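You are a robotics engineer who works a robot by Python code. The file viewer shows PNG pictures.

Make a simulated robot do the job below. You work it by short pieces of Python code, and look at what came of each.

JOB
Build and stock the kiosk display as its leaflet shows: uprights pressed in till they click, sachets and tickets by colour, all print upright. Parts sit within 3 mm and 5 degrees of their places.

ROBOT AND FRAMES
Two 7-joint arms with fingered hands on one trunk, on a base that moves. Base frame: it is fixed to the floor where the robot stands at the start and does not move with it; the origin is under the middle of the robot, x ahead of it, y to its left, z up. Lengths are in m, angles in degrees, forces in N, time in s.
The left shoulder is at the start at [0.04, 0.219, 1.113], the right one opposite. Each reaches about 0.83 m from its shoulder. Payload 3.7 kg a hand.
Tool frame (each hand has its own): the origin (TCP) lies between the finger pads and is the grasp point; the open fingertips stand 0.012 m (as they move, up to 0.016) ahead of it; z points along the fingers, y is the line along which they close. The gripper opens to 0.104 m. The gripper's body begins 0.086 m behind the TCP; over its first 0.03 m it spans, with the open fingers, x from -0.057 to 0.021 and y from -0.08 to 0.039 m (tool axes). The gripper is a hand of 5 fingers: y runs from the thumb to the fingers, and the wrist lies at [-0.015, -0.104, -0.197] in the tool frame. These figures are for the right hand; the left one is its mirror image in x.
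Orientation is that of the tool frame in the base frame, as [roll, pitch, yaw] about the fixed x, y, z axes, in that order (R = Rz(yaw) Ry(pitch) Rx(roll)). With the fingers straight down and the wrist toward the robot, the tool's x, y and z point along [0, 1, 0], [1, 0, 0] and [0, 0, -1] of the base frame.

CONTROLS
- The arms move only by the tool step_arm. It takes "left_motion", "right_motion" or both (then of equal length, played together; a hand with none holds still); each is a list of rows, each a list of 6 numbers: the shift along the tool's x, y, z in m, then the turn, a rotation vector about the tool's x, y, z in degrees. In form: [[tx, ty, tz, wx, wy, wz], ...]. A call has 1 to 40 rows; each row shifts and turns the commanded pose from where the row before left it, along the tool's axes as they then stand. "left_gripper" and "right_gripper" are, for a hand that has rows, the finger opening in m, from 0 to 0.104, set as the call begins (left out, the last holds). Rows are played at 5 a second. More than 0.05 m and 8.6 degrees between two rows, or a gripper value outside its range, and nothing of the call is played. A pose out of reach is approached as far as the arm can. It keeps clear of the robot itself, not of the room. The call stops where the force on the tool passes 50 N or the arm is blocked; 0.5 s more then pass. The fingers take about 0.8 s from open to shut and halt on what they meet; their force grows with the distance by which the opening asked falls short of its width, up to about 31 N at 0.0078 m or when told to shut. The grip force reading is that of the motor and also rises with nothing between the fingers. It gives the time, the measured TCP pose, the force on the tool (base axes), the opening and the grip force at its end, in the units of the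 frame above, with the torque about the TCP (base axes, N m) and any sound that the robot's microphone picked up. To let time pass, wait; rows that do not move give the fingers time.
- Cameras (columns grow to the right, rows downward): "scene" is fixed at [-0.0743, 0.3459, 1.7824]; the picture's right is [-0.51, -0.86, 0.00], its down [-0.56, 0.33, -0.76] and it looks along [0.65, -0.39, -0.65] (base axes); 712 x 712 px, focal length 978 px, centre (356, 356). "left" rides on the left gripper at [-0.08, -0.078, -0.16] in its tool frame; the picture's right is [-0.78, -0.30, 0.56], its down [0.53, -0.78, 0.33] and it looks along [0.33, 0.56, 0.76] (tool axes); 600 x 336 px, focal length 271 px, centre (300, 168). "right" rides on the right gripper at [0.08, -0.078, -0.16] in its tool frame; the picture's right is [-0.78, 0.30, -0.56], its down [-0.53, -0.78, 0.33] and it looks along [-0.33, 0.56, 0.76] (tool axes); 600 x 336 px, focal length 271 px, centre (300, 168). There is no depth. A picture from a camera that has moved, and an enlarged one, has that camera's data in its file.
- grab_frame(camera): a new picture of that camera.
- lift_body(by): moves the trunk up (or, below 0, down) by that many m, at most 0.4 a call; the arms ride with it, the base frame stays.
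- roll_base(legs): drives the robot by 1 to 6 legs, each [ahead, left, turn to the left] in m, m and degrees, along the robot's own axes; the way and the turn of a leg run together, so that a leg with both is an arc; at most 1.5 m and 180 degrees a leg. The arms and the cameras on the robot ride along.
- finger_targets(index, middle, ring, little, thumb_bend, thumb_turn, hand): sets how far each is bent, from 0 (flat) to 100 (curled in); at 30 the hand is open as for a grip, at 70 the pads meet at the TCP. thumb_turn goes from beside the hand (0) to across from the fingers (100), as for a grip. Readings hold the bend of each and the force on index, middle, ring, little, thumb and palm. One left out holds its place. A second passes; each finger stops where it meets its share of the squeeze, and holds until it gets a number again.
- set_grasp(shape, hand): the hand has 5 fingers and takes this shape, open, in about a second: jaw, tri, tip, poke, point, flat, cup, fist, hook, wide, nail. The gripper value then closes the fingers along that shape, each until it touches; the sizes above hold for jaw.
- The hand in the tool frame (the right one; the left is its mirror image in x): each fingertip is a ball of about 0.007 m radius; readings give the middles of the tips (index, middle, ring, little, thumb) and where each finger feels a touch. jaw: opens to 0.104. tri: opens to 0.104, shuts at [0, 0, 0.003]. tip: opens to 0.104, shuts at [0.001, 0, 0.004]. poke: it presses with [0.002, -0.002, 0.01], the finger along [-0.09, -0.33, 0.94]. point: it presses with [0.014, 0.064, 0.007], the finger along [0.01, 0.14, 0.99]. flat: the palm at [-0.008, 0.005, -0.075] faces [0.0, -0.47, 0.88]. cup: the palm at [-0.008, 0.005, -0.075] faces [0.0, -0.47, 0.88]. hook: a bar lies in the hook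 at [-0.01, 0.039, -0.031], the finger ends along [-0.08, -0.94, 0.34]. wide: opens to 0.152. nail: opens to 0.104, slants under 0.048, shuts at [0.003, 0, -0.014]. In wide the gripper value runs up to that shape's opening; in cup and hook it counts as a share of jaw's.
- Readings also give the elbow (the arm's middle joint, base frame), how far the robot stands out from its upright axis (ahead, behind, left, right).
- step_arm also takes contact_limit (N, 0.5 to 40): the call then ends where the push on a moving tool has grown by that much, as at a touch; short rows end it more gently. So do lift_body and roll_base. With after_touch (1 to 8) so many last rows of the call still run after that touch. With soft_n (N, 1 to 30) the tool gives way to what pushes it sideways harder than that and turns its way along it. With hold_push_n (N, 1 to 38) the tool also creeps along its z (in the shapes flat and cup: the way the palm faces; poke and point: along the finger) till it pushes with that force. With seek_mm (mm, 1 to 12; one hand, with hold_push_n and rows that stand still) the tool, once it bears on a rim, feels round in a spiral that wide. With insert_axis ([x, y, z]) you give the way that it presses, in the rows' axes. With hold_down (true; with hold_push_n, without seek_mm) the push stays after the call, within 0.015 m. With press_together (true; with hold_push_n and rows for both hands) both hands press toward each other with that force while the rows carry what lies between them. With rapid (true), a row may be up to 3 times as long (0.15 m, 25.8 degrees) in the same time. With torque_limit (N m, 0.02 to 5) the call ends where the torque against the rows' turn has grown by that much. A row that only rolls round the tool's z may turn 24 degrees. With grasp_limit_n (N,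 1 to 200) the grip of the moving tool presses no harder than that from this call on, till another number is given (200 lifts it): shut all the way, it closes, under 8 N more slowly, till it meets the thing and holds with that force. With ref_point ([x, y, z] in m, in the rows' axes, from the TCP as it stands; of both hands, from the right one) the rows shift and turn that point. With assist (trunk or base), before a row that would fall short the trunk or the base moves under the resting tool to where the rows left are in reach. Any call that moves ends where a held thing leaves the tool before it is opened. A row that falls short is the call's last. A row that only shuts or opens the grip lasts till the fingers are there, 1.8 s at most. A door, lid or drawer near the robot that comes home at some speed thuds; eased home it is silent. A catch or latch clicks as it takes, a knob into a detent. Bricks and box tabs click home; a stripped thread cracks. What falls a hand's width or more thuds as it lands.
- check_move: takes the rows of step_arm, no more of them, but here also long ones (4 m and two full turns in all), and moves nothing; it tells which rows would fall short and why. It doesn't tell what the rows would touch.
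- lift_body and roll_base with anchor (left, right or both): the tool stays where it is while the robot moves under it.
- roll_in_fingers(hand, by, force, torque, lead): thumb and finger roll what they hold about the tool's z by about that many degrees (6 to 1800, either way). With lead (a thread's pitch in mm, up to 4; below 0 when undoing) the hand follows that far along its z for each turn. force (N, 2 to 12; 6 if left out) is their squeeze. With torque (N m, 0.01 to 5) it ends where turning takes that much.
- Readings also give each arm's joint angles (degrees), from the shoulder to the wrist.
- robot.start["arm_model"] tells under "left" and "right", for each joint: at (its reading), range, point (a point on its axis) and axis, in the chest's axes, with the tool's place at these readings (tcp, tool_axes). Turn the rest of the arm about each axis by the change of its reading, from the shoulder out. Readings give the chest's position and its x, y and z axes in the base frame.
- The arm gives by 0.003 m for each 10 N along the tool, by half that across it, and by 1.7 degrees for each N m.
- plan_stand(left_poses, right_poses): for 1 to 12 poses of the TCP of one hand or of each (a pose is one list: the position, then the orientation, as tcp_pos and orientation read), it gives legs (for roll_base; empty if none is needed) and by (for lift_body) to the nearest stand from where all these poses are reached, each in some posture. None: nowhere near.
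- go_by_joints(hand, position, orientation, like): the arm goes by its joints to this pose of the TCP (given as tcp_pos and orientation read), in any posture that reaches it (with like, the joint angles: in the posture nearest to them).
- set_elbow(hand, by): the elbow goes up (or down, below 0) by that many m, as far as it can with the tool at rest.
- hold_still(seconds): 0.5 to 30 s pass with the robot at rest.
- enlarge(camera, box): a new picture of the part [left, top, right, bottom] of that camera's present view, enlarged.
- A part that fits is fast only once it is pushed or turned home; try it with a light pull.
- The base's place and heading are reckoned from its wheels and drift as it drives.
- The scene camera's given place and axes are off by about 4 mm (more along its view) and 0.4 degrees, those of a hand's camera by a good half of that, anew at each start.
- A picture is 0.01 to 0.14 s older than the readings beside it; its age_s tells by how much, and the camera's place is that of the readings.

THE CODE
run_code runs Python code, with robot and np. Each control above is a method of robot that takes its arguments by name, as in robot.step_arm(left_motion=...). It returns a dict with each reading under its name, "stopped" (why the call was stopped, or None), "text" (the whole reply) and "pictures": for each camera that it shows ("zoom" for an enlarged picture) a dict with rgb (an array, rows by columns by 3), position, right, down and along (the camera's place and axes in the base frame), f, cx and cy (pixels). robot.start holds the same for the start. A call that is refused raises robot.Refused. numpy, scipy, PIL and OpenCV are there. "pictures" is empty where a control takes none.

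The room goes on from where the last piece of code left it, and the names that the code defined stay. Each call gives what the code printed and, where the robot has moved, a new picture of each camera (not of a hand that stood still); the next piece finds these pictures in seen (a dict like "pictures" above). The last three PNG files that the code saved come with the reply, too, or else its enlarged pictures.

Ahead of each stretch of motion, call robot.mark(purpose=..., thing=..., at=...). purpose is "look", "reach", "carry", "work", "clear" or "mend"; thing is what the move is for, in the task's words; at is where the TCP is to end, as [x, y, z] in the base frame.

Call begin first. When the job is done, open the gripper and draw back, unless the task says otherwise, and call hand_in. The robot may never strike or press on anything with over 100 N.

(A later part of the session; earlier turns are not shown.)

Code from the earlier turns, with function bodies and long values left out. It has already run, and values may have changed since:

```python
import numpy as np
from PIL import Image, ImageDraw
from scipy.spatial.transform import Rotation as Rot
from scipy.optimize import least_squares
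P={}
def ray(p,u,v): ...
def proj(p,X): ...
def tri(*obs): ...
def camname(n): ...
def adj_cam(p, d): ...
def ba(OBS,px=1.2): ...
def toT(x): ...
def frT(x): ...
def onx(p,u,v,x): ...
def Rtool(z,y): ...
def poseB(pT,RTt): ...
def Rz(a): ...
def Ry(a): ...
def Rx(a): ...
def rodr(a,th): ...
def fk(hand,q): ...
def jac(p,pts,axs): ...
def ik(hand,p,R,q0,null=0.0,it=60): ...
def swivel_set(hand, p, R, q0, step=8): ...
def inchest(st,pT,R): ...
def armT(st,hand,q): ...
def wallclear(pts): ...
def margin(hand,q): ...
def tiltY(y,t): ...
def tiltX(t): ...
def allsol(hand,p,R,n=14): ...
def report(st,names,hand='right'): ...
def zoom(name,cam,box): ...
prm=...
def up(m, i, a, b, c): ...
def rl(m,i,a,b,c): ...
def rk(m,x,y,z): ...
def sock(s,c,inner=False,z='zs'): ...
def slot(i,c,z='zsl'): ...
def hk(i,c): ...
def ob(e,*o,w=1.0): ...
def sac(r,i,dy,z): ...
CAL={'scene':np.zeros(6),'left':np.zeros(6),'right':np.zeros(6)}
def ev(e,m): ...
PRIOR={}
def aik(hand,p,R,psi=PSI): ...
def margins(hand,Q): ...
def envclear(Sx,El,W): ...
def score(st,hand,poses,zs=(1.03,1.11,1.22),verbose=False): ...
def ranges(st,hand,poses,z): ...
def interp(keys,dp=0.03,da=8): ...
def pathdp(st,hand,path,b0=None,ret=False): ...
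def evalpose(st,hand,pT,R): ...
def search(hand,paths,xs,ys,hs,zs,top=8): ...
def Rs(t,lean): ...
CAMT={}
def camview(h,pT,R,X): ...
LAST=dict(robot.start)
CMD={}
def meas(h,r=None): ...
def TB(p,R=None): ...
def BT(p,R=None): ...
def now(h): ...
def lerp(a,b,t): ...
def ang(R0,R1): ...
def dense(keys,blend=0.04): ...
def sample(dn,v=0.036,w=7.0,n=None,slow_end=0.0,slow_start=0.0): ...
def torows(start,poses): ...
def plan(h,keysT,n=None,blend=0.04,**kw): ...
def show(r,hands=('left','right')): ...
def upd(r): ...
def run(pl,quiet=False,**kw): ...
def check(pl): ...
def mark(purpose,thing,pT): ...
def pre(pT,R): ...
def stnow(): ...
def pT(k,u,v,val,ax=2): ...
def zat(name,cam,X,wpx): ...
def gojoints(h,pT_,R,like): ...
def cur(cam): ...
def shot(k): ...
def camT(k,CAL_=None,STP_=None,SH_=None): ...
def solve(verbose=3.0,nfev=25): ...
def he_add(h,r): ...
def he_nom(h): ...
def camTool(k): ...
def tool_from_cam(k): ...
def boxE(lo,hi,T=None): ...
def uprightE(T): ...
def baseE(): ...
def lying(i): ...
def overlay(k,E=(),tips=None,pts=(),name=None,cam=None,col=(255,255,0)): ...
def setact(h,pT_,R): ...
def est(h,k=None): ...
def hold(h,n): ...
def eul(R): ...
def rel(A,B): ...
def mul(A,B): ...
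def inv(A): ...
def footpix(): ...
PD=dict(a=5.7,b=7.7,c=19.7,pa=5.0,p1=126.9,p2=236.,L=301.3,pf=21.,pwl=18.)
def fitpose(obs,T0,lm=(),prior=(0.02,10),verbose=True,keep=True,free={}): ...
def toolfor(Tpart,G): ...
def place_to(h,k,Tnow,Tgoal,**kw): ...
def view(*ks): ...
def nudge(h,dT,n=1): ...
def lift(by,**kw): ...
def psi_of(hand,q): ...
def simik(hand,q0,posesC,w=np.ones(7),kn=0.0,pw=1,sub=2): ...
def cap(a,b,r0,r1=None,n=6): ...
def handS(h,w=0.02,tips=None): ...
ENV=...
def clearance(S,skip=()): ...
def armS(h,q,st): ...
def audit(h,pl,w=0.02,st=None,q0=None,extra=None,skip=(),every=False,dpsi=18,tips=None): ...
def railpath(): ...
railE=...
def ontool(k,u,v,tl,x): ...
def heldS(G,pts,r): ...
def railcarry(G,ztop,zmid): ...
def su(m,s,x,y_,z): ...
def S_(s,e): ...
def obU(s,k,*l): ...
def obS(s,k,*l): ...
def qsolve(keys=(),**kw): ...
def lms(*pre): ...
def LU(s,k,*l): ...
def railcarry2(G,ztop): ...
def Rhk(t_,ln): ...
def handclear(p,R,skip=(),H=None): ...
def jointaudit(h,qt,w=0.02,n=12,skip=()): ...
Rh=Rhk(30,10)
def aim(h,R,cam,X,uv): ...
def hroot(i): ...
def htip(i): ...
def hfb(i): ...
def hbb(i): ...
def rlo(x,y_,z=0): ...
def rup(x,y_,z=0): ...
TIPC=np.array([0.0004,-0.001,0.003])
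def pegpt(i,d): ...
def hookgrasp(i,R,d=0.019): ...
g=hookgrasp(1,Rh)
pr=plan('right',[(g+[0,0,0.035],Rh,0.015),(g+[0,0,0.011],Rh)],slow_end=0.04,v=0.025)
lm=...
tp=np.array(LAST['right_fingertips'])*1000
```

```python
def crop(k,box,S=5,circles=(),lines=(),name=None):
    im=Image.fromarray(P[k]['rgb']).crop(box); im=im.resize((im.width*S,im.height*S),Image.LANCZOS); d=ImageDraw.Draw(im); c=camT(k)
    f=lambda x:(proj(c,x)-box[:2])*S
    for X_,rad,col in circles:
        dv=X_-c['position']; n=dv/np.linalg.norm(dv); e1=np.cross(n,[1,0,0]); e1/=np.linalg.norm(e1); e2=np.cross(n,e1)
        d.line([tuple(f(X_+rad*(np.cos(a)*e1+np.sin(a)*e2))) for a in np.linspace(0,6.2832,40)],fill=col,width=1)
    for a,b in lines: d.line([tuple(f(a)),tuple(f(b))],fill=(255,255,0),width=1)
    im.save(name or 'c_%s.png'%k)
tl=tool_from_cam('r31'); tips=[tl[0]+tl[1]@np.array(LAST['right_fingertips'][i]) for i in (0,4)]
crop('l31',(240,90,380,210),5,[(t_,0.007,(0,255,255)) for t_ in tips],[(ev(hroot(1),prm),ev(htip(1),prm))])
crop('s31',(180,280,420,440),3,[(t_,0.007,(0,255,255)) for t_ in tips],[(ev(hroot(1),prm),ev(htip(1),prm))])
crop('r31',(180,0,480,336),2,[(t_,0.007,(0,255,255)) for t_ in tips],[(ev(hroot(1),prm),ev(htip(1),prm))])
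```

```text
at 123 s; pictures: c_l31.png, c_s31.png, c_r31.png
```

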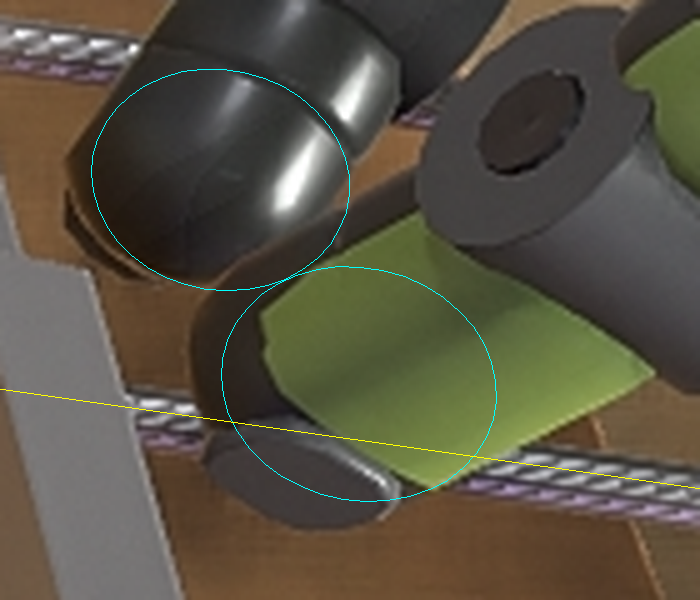

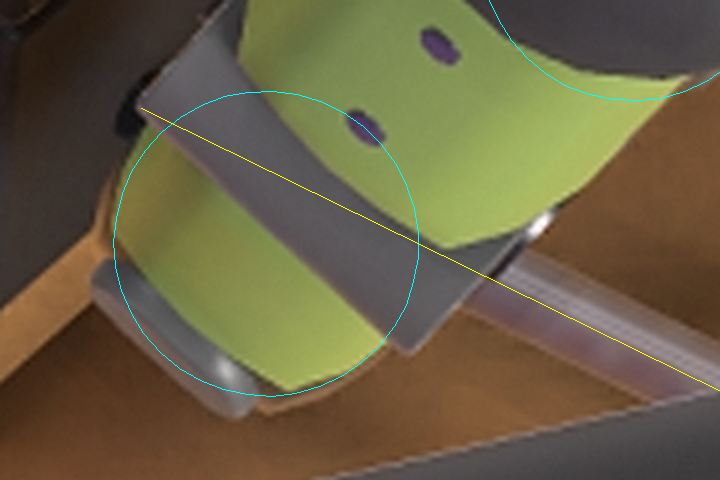

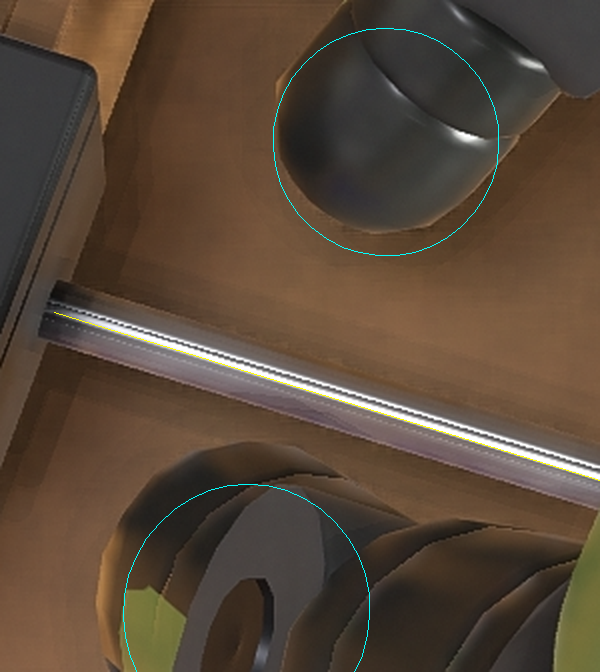

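```python
setact('right',*lerp(now('right'),tool_from_cam('r31'),0.7))
r=run({'right':plan('right',[(g+[0,0.0003,-0.0002],Rh)],v=0.006)},contact_limit=3.5)
if not r['stopped']:
    r=run({'right':hold('right',5)},right_gripper=0.0,grasp_limit_n=6); print(LAST['right_fingertips'])
    zat('r32','right',g+[0.008,0,0],100); zat('l32','left',g,100); zat('s32','scene',g,70)
```

```text
t 124.2 stopped: None
right T [ -82.5 -203.   789.4] err [-1.2  0.3  0.8] [-0.01 -0.   -0.13] F [ 0.3 -0.3 -0.2] w 0.0159 g 0.0 ff [0.0, 0.0, 0.0, 0.1, 0.1, 0.0]
   q [79.4, 33.5, -124.2, 90.6, -150.2, 55.6, -15.1] elbow [-0.398 -0.229  1.157]
t 126.1 stopped: None
right T [ -82.7 -202.7  789.6] err [-1.5  0.5  1. ] [-0.09  0.01 -0.08] F [ 0.3 -0.2  0.3] w 0.0001 g 5.9 ff [5.6, 0.0, 0.1, 0.0, 6.1, 0.0]
   q [79.4, 33.5, -124.2, 90.7, -150.2, 55.7, -15.1] elbow [-0.396 -0.229  1.159]
right_touch [[0.0021, 0.0026, 0.0049], None, None, None, [0.0001, -0.0019, 0.003]]
[[0.0021, 0.0071, 0.004], [-0.0088, -0.0033, -0.0559], [-0.0251, -0.0066, -0.0633], [-0.0355, -0.0069, -0.0688], [0.0005, -0.0075, 0.0029]]
at 126 s; pictures: scene, right, 354_zoom.png, 356_zoom.png, 358_zoom.png
```

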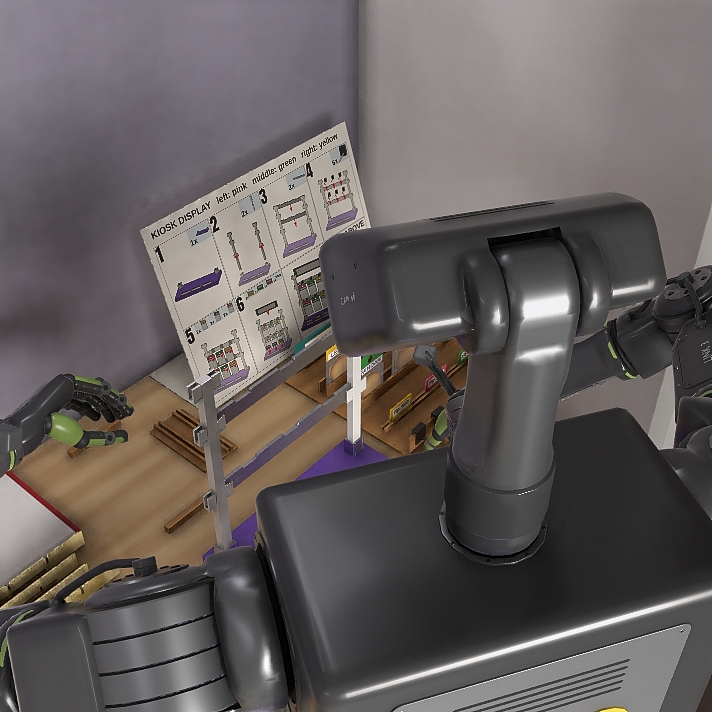

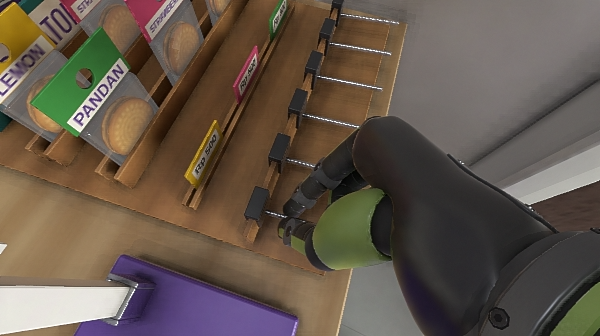

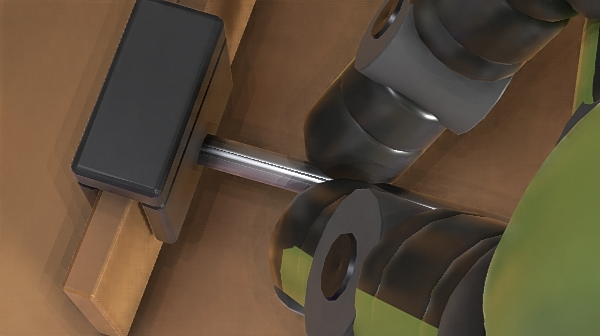

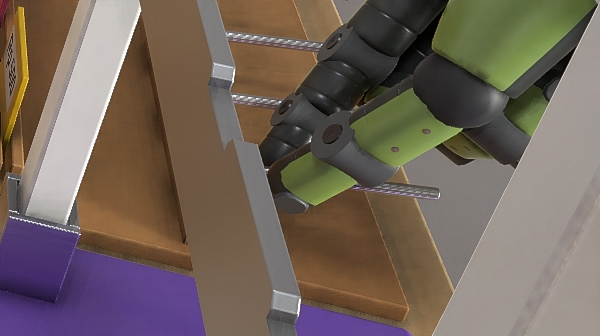

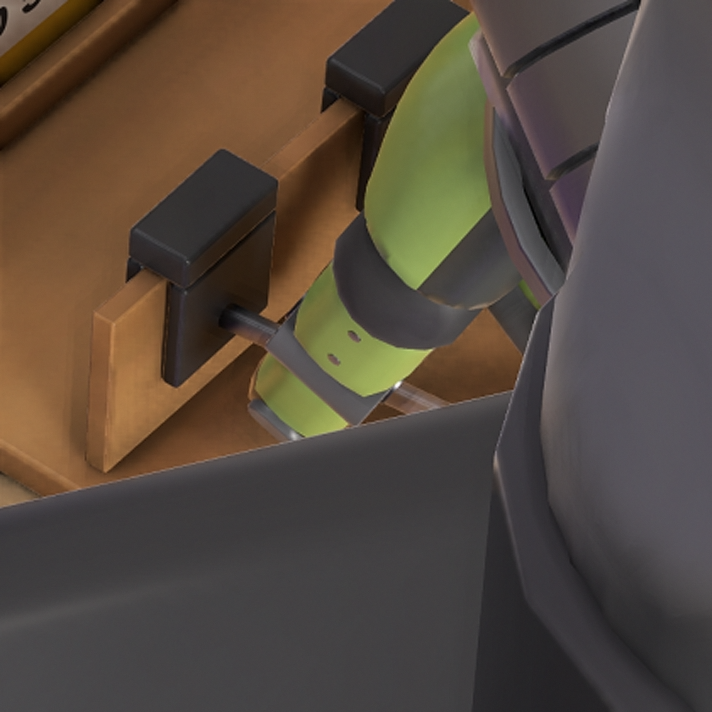

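```python
mark('carry','hook',[-0.025,0.072,0.92])
pr=plan('right',[(g+[0,0,0.032],Rh)],v=0.008)
r=run({'right':pr+[pr[-1]]}); print(LAST['right_fingertips'])
zoom('r33','right',[225,175,335,237]); zat('l33','left',g+[0,0,0.032],100); zat('s33','scene',g+[0.01,0,0.035],70)
```

```text
t 127.6 stopped: None
right T [ -83.2 -204.7  821.6] err [-1.9 -1.1  0.8] [-0.09  0.01 -0.18] F [ 0.1 -0.6 -0.4] w 0.0001 g 2.9 ff [3.0, 0.0, 0.0, 0.0, 2.9, 0.0]
   q [83.4, 35.8, -123.5, 95.1, -147.2, 57.9, -17.6] elbow [-0.404 -0.238  1.178]
right_touch [[0.0009, 0.0023, 0.0056], None, None, None, [0.0002, -0.0026, 0.003]]
[[0.0017, 0.0068, 0.0044], [-0.0084, -0.0026, -0.0549], [-0.0251, -0.0052, -0.0621], [-0.0363, -0.0068, -0.0667], [0.0005, -0.0075, 0.0029]]
at 128 s; pictures: scene, right, 361_zoom.png, 363_zoom.png, 365_zoom.png
```

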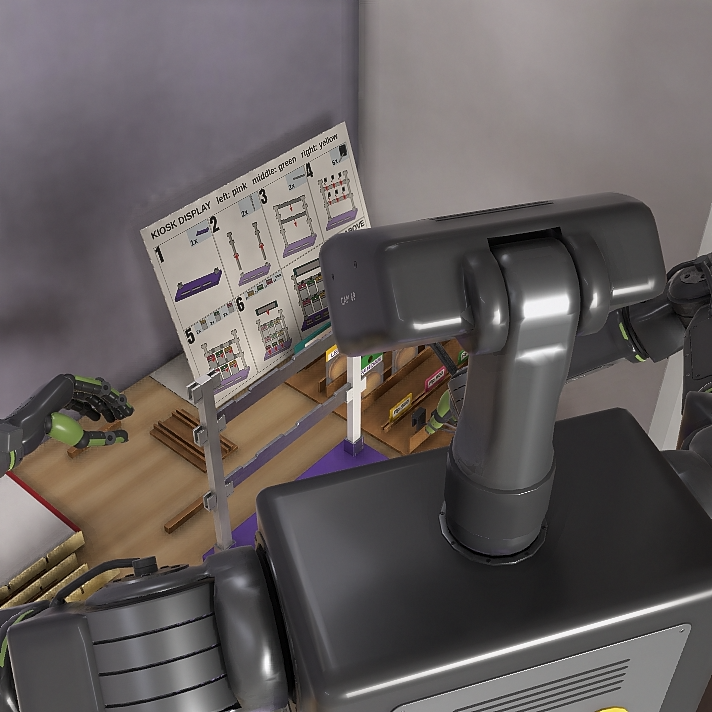

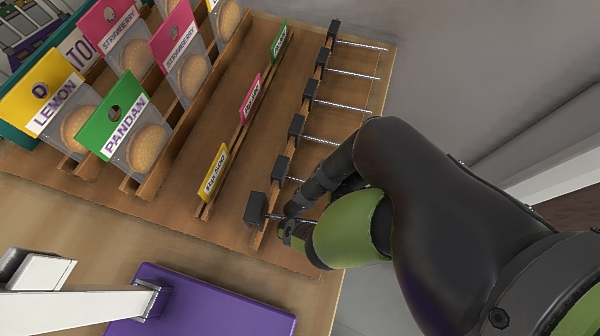

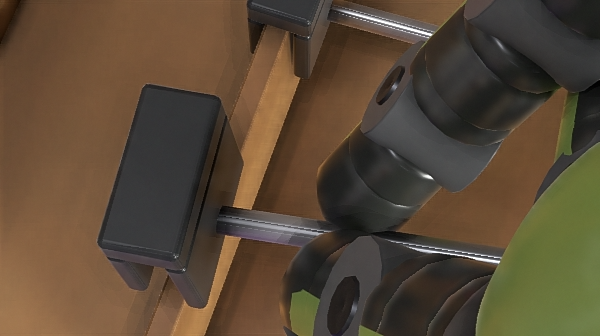

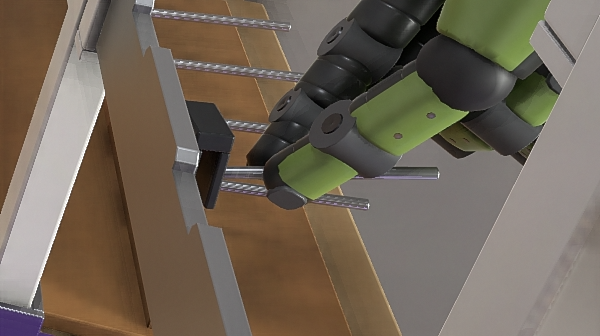

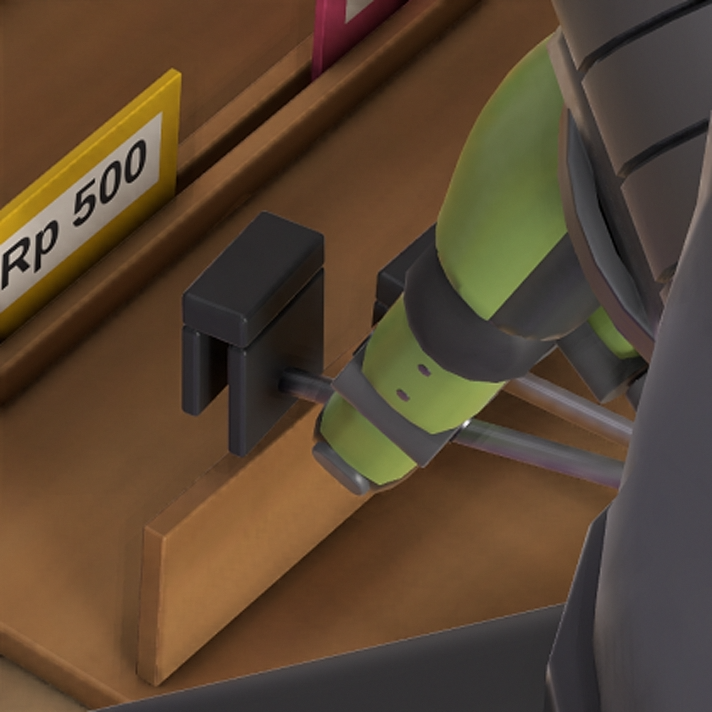

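```python
PD.update(hd=4.9,hw=10.8,hf=25.,hb=18.,hr=18.7,px=64.6,pz=10.9,fi=2.3)
HK={'BR':'hd,-hw,0','FR':'-hd,-hw,0','FL':'-hd,hw,0','BL':'hd,hw,0','fb':'-hd,hw,-hf','fbr':'-hd,-hw,-hf','bb':'hd,hw,-hb','root':'-hd,0,-hr','tip':'-px,0,-pz','fbi':'-fi,hw,-hf'}
def HO(k,**kw): return [(k,HK[n],*uv) for n,uv in kw.items()]
o=HO('r33',BR=(144,83),FR=(221,96),FL=(177,259),BL=(97,246),fb=(205,308),fbr=(244,163),bb=(127,289),root=(222,221))+HO('s33',BR=(264,210),FR=(325,236),FL=(245,319),BL=(182,293),fb=(243,457),bb=(183,412),root=(285,382))+HO('l33',tip=(440,173),FL=(233,134),FR=(214,102),fb=(215,209))
lm=[('r33',hk(2,'FL'),311,24),('r33',hfb(2),308,80),('r33',hroot(2),332,12),('l33',htip(2),369,205),('l33',htip(5),291,28),('l33',rlo(2,-14),176,147),('l33',rlo(-2,-14),197,149),('l33',rlo(-2,-86),153,1)]
H0=(np.array([-0.0555,-0.2022,0.8032+0.032]),np.eye(3))
HKp=fitpose(o,H0,lm,free=dict(hf=1,hb=1,hr=1,px=.7,pz=.7))
tl=tool_from_cam('r33'); G=rel(tl,HKp); print(tl[0],now('right')[0],G[0]); 
def peg_in_tool(G):
    a_=G[0]+G[1]@ev(HK['root'],PD); b_=G[0]+G[1]@ev(HK['tip'],PD); d=(b_-a_)/np.linalg.norm(b_-a_); t=(TIPC-a_)@d; return t,a_+d*t-TIPC
print(peg_in_tool(G))
```

```text
fit p [ -53.6 -202.1  832.1] eul [2.5  4.24 6.62] rms 2.6 sd [0.14 0.19 0.25] [0.35 0.32 0.31] {'hf': 24.9, 'hb': 20.8, 'hr': 19.1, 'px': 65.4, 'pz': 10.7}
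    ('r33', 'hd,hw,-hb', 127, 289) [7.1 5.3]
    ('s33', 'hd,hw,-hb', 183, 412) [-0.1 13.2]
    ('l33', '[-2,ylo+-86,zlo+0]', 153, 1) [ 0.2 -4.1]
[-0.0817 -0.2046  0.8202] [-0.0832 -0.2047  0.8216] [ 0.03   -0.0046  0.0043]
(np.float64(0.020478706968464894), array([0.    , 0.0013, 0.0001]))
at 128 s; pictures: none, as the robot has not moved
```

```python
def tipS(w=0.004):
    y_=w/2+0.007
    return handS('right',tips=[[0.001,y_,0.004],[-0.009,-0.003,-0.052],[-0.025,-0.006,-0.06],[-0.036,-0.007,-0.066],[0,-y_,0.003]])
_handS=handS
def handS(h,w=0.02,tips=None):
    if tips is None and LAST[h+'_shape']=='tip':
        y_=w/2+0.007; S=_handS('right',tips=[[0.001,y_,0.004],[-0.009,0.02,-0.036],[-0.025,0.018,-0.04],[-0.04,0.016,-0.046],[0,-y_,0.003]])
        S=np.vstack([S,[[-0.009,-0.003,-0.047,0.008],[-0.025,-0.006,-0.055,0.008],[-0.036,-0.007,-0.062,0.008]]])
        if h=='left': S[:,0]*=-1
        return S
    return _handS(h,w,tips)
hookpts=[[x,y_,z] for x in (-5,5) for y_ in (-11,11) for z in (0,-25)]+[[-65,0,-11]]
def notch(row,col): return np.array([0,(prm['ylo'] if row==0 else prm['yup'])/1000+0.072*col,(prm['zlo'] if row==0 else prm['zup'])/1000])
def hookcarry(G,row,col):
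    hov=toolfor((notch(row,col)+[-0.0005,0,0.029],np.eye(3)),G); s=BT(*CMD['right'])
    zc=hov[0][2]+0.004; v1=(np.array([-0.085,min(s[0][1]+0.05,hov[0][1]-0.02),s[0][2]+(zc-s[0][2])*0.6]),lerp(s,hov,0.3)[1],0.05)
    v2=(hov[0]+[-0.045,-0.01,0.004],hov[1],0.03)
    return plan('right',[v1,v2,hov],slow_end=0.05,v=0.03,slow_start=0.02),hov
setact('right',*lerp(now('right'),tl,0.7))
pr,hov=hookcarry(G,0,1); audit('right',pr,w=0.002,extra=heldS(G,hookpts,0.0005),skip=('rack',),dpsi=10); check({'right':pr})
```

```text
audit: joint margin (13, 10) end q [  85   -2 -108   98 -131   98    3] psi 112 {'held/railLo': (2, 13), 'hand/railLo': (18, 14), 'held/upL': (21, 14), 'hand/upL': (24, 14), 'arm/door': (39, 2), 'hand/railUp': (41, 14)}
{'right': 15} every row is in reach
at 128 s; pictures: scene
```

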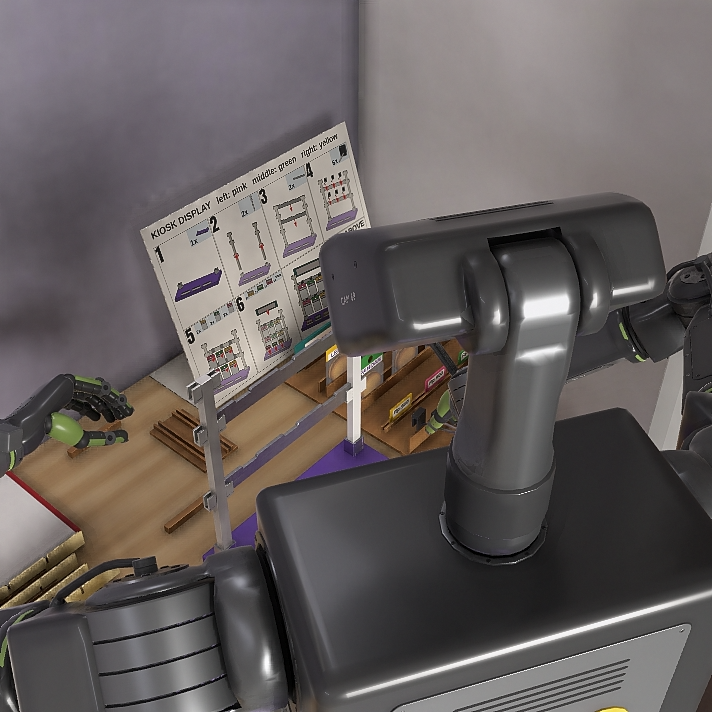

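```python
mark('carry','hook',hov[0])
r=run({'right':pr+[pr[-1]]})
c0=notch(0,1)+[0,0,0.012]
zat('r34','right',c0+[-0.005,0,0.004],110); zat('l34','left',c0+[-0.005,0,0],130); zat('s34','scene',c0+[-0.01,0,0],70)
```

```text
t 131.2 stopped: None
right T [-27.   73.8 931.4] err [0.8 2.3 0.8] [ 0.25 -0.12 -0.15] F [-0.1  0.  -1.3] w 0.0001 g 2.8 ff [2.9, 0.0, 0.0, 0.0, 2.7, 0.0]
   q [82.1, -1.6, -106.1, 98.8, -135.0, 101.1, 2.0] elbow [-0.257 -0.093  1.176]
right_touch [[-0.0001, 0.0015, 0.006], None, None, None, [-0.0003, -0.0021, 0.0051]]
at 131 s; pictures: scene, right, 371_zoom.png, 373_zoom.png, 375_zoom.png
```

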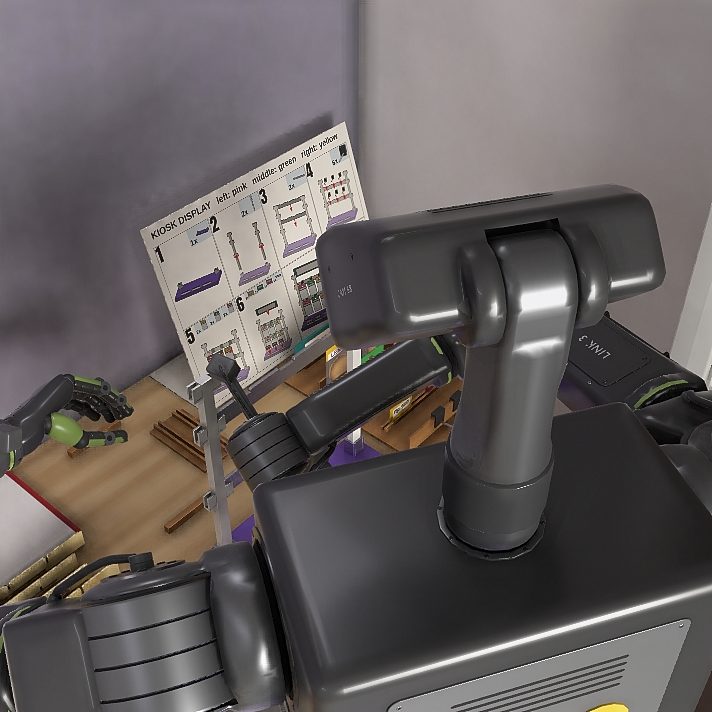

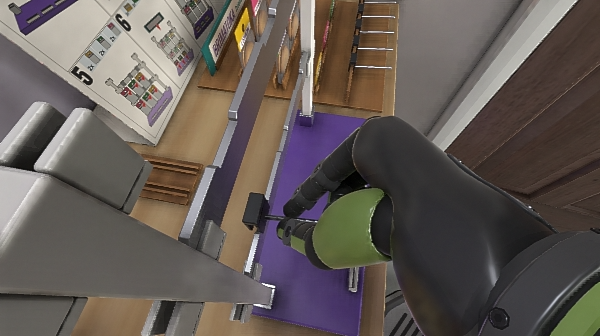

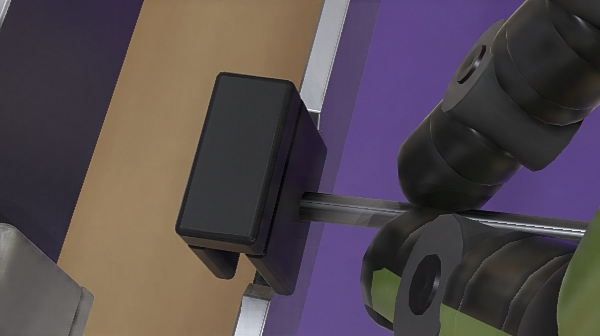

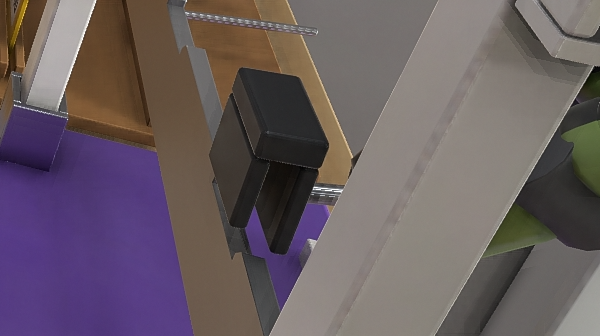

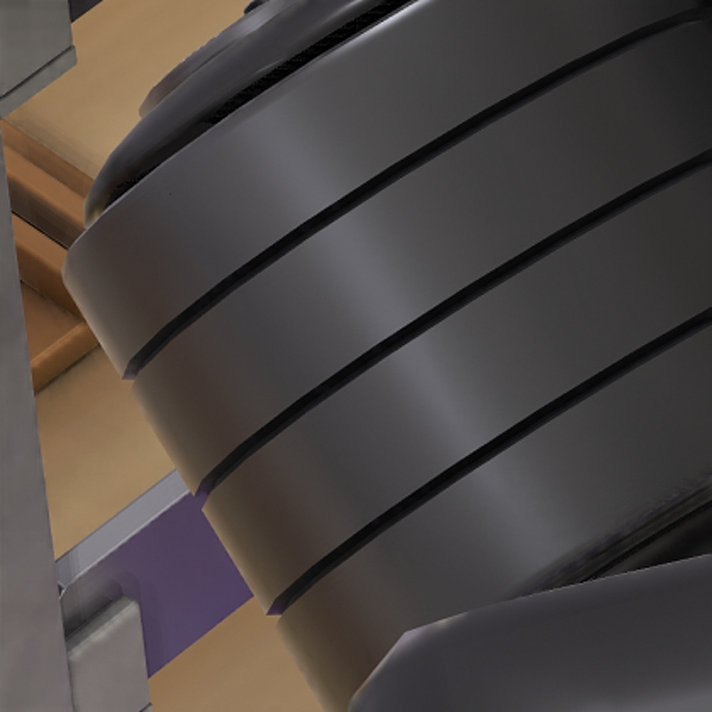

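```python
HK['bbr']='hd,-hw,-hb'; PD['hb']=20.
def RLM(k,row,*l): return [(k,(rlo if row==0 else rup)(x,y_),u,v) for x,y_,u,v in l]
o=HO('r34',BR=(218,71),FR=(294,81),FL=(253,245),BL=(175,232),fb=(292,295),fbr=(327,149),bb=(221,279),root=(303,207))+HO('l34',BR=(240,68),FR=(299,77),FL=(330,146),BL=(267,134),fb=(286,255),bb=(232,226),bbr=(209,155))
lm=RLM('r34',0,(2,86,244,296),(-2,86,270,299),(-2,58,322,112))+LU(1,'r34',('-pa,-c,p2-pf',94,293))+RLM('l34',0,(2,86,243,253),(-2,86,265,258),(2,14,188,46),(-2,14,205,49))+[('l34',sock(-1,'BL'),14,105),('l34',sock(-1,'FL'),69,117),('l34',htip(2),318,32)]
HKp=fitpose(o,(notch(0,1)+[0,0,0.029],np.eye(3)),lm,free=dict(hf=.5,hb=1.5))
tl=tool_from_cam('r34'); print(peg_in_tool(rel(tl,HKp)),notch(0,1))
```

```text
fit p [  1.7  73.8 941.6] eul [0.22 3.42 1.56] rms 1.5 sd [0.11 0.15 0.24] [0.33 0.3  0.33] {'hf': 25.1, 'hb': 21.3}
    ('l34', 'hd,hw,-hb', 232, 226) [-1.7  6.4]
    ('l34', 'hd,-hw,-hb', 209, 155) [-0.8  5.7]
(np.float64(0.021066135664856708), array([-0.0009,  0.0019,  0.0011])) [0.     0.0713 0.9155]
at 131 s; pictures: none, as the robot has not moved
```

```python
import inspect, time
print(ENV if not callable(ENV) else '')
view('s34','l34','r34')
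```

```text
{'table': ([-137, -462, 730], [354, 1000, 765]), 'base': ([-104, -144, 765], [24, 144, 790]), 'upL': ([-6, 104, 781], [6, 144, 1083]), 'upR': ([-6, -144, 781], [6, -104, 1083]), 'back': ([357, -600, 0], [400, 1000, 2000]), 'gift': ([60, 210, 765], [335, 600, 815]), 'tray': ([-122, 183, 765], [52, 470, 800]), 'rack': ([-116, -458, 765], [205, -173, 802]), 'sach1': ([55, -430, 770], [65, -200, 862]), 'sach2': ([115, -430, 770], [125, -200, 862]), 'header': ([182, -431, 770], [189, -200, 822]), 'wall': ([-315, -600, 0], [400, -490, 2000]), 'door': ([-1200, -600, 0], [-315, -358, 2000]), 'railLo': ([-2.5, -116, 890], [2.5, 116, 917]), 'leaf0': ([224.0, -470, 765], [360, -46, 785]), 'leaf1': ([231.0, -470, 785], [360, -46, 805]), 'leaf2': ([238.0, -470, 805], [360, -46, 825]), 'leaf3': ([245.0, -470, 825], [360, -46, 845]), 'leaf4': ([252.0, -470, 845], [360, -46, 865]), 'leaf5': ([259.0, -470, 865], [360, -46, 885]), 'leaf6': ([266.0, -470, 885], [360, -46, 905]), 'leaf7': ([273.0, -470, 905], [360, -46, 925]), 'leaf8': ([280.0, -470, 925], [360, -46, 945]), 'leaf9': ([287.0, -470, 945], [360, -46, 965]), 'leaf10': ([294.0, -470, 965], [360, -46, 985]), 'leaf11': ([301.0, -470, 985], [360, -46, 1005]), 'leaf12': ([308.0, -470, 1005], [360, -46, 1025]), 'leaf13': ([315.0, -470, 1025], [360, -46, 1045]), 'leaf14': ([322.0, -470, 1045], [360, -46, 1065]), 'railUp': ([-2.5, -116, 1000], [2.5, 116, 1027])}
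at 131 s; pictures: v_s34.png, v_l34.png, v_r34.png
```

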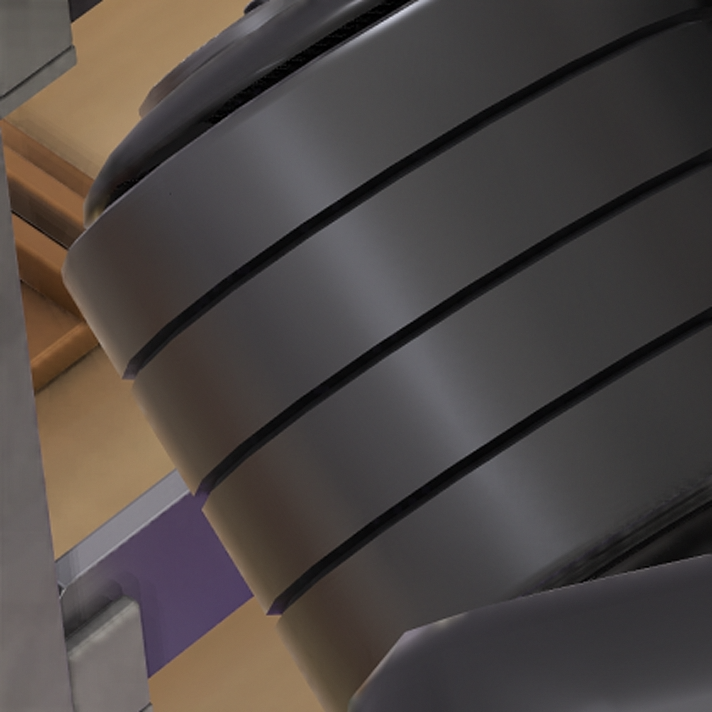

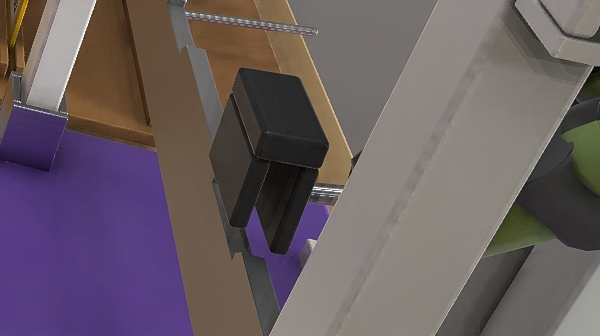

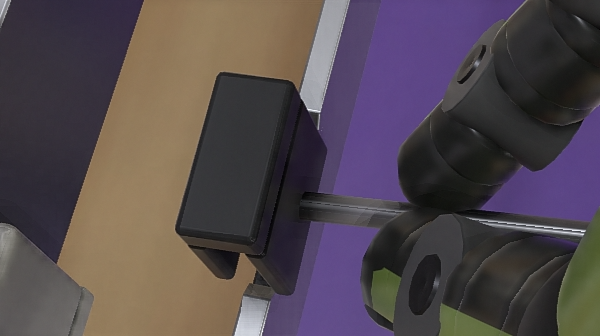

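```python
I3=np.eye(3)
tl=tool_from_cam('r34'); setact('right',*tl); G=rel(tl,HKp)
n0=notch(0,1)
k1=toolfor((n0+[-0.001,0,0.0245],I3),G); k2=toolfor((n0+[-0.001,0,0.020],I3),G)
pl=plan('right',[(k1[0],k1[1],0.002),k2],n=4)
mark('carry','hook 1',k2[0])
r=run({'right':pl},contact_limit=3.5)
zat('r35','right',n0+[-0.008,0,0.008],110); zat('l35','left',n0+[0,0,0.008],110)
HE=lambda T: boxE([-4.9,-10.8,-25],[-2.3,10.8,0],T)+boxE([2.3,-10.8,-19.5],[4.9,10.8,0],T)+[(T[0]+T[1]@np.array([-0.0049,0,-0.019]),T[0]+T[1]@np.array([-0.0654,0,-0.0107]))]
Th=mul(tool_from_cam('r35'),G); print(Th[0],eul(Th[1]))
view('r35','l35')
```

```text
t 132.4 stopped: None
right T [-29.1  72.1 923.3] err [-0.3  0.2  0.3] [ 0.04  0.03 -0.05] F [-0.4 -0.1  0.4] w 0.0001 g 3.1 ff [2.8, 0.0, 0.1, 0.1, 2.9, 0.0]
   q [80.8, -1.7, -107.9, 99.5, -138.2, 101.5, 6.4] elbow [-0.258 -0.093  1.168]
right_touch [[0.0002, 0.0019, 0.0047], None, None, None, [0.0, -0.0021, 0.0051]]
Traceback (most recent call last):
  File "code125", line 10, in <module>
    Th=mul(tool_from_cam('r35'),G); print(Th[0],eul(Th[1]))
           ~~~~~~~~~~~~~^^^^^^^
  File "code47", line 22, in tool_from_cam
    a=camT(k); b=camTool(k); A=np.stack([a['right'],a['down'],a['along']],1); B=np.stack([b['right'],b['down'],b['along']],1)
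                 ~~~~~~~^^^
  File "code47", line 19, in camTool
    h=camname(k); c,B=he_nom(h); q=dict(P[k]); q['position']=c; q['right'],q['down'],q['along']=B.T
                      ~~~~~~^^^
  File "code47", line 13, in he_nom
    c=np.mean([x[0] for x in HE['left']],0); U,_,Vt=np.linalg.svd(np.mean([x[1] for x in HE['left']],0)); B=U@Vt
                             ~~^^^^^^^^
TypeError: 'function' object is not subscriptable
at 132 s; pictures: scene, right, 379_zoom.png, 381_zoom.png
```

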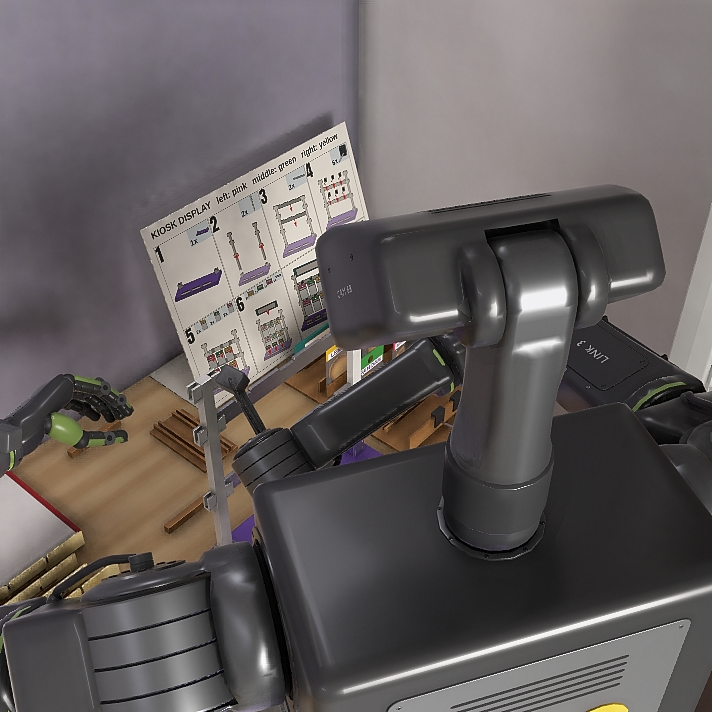

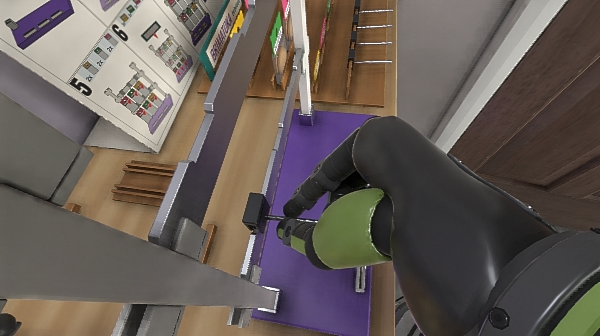

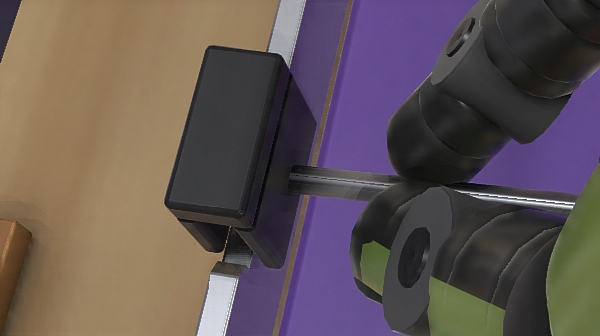

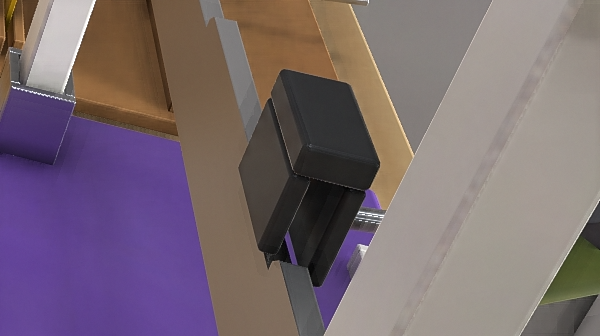

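```python
import linecache
hookE=HE
a=camT('r34'); A=np.stack([a['right'],a['down'],a['along']],1); Bt=tl[1].T@A; ct=tl[1].T@(a['position']-tl[0])
c0,B0=CAMT['right']; M=np.diag([-1,1,1.])
def f_(x):
    q=dict(P['r34']); q['position']=c0+x[:3]; B=Rot.from_rotvec(x[3:]).as_matrix()@Rot.from_matrix(B0).as_matrix(); q['right'],q['down'],q['along']=B.T
    q=adj_cam(q,CAL['right']); return np.r_[q['position']-ct,(np.stack([q['right'],q['down'],q['along']],1)-Bt).ravel()]
s=least_squares(f_,np.zeros(6),xtol=1e-14,ftol=1e-14); print(s.x,np.abs(s.fun).max())
c=c0+s.x[:3]; B=Rot.from_rotvec(s.x[3:]).as_matrix()@Rot.from_matrix(B0).as_matrix()
HE={'left':[(M@c,M@B@M)],'right':[]}; print(he_nom('left'))
t2=tool_from_cam('r34'); print(t2[0]-tl[0],ang(t2[1],tl[1]))
Th=mul(tool_from_cam('r35'),G); print(Th[0],eul(Th[1]))
RT=lambda row:(notch(row,0),I3)
for k in ('r35','l35'): overlay(k,hookE(Th)+railE(RT(0)))
```

```text
[ 0.0005 -0.0005  0.0003 -0.0026 -0.0006  0.0013] 3.9052496791924796e-09
(array([-0.0812, -0.0771, -0.1598]), array([[-0.7763,  0.5342,  0.3345],
       [-0.2951, -0.777 ,  0.5561],
       [ 0.557 ,  0.333 ,  0.7609]]))
[-0. -0. -0.] 2.7013360053001327e-07
[-0.0004  0.0707  0.9346] [0.02 0.07 0.05]
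at 132 s; pictures: ov_r35.png, ov_l35.png
```

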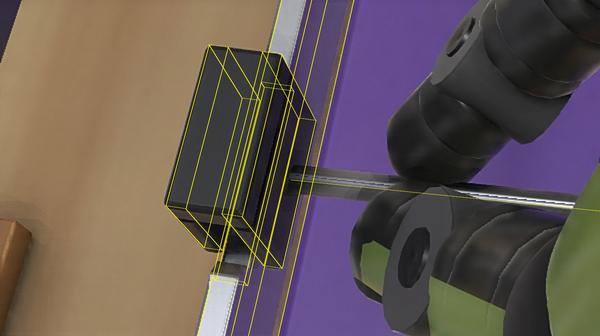

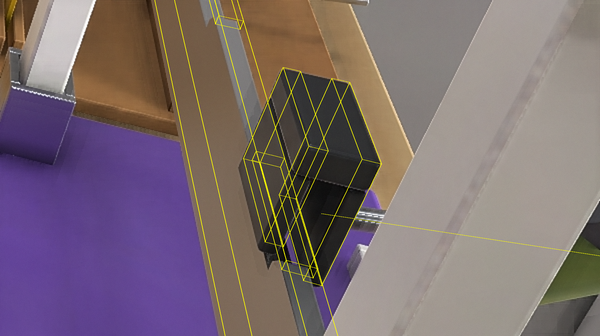

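```python
tl=tool_from_cam('r35'); setact('right',*tl)
p0=tl[0]
pl=[TB(p0+d,tl[1]) for d in np.array([[1.1,0.4,-0.3],[1.2,0.5,-3],[1.1,0.5,-7],[1.1,0.5,-11],[1.1,0.5,-14.5],[1.1,0.5,-16.8]])/1000]
mark('carry','hook 1',BT(pl[-1][0]))
r=run({'right':pl},contact_limit=3.5)
zat('r36','right',n0+[-0.008,0,-0.005],110); zat('l36','left',n0+[0,0,-0.005],110)
Th=mul(tool_from_cam('r36'),G); print(Th[0],eul(Th[1]))
for k in ('r36','l36'): overlay(k,hookE(Th)+railE(RT(0)))
```

```text
t 134.3 stopped: None
right T [-27.5  71.3 906. ] err [-0.4 -0.6  0.6] [ 0.02 -0.04 -0.1 ] F [ 0.2  0.3 -0.1] w 0.0001 g 3.0 ff [2.8, 0.0, 0.0, 0.0, 2.8, 0.0]
   q [77.2, -1.2, -106.8, 98.1, -141.9, 101.9, 4.5] elbow [-0.263 -0.091  1.148]
right_touch [[0.0002, 0.0019, 0.0053], None, None, None, [-0.0006, -0.0026, 0.0051]]
[0.0003 0.0689 0.9179] [ 0.03  0.09 -0.  ]
at 134 s; pictures: scene, right, ov_r36.png, ov_l36.png
```

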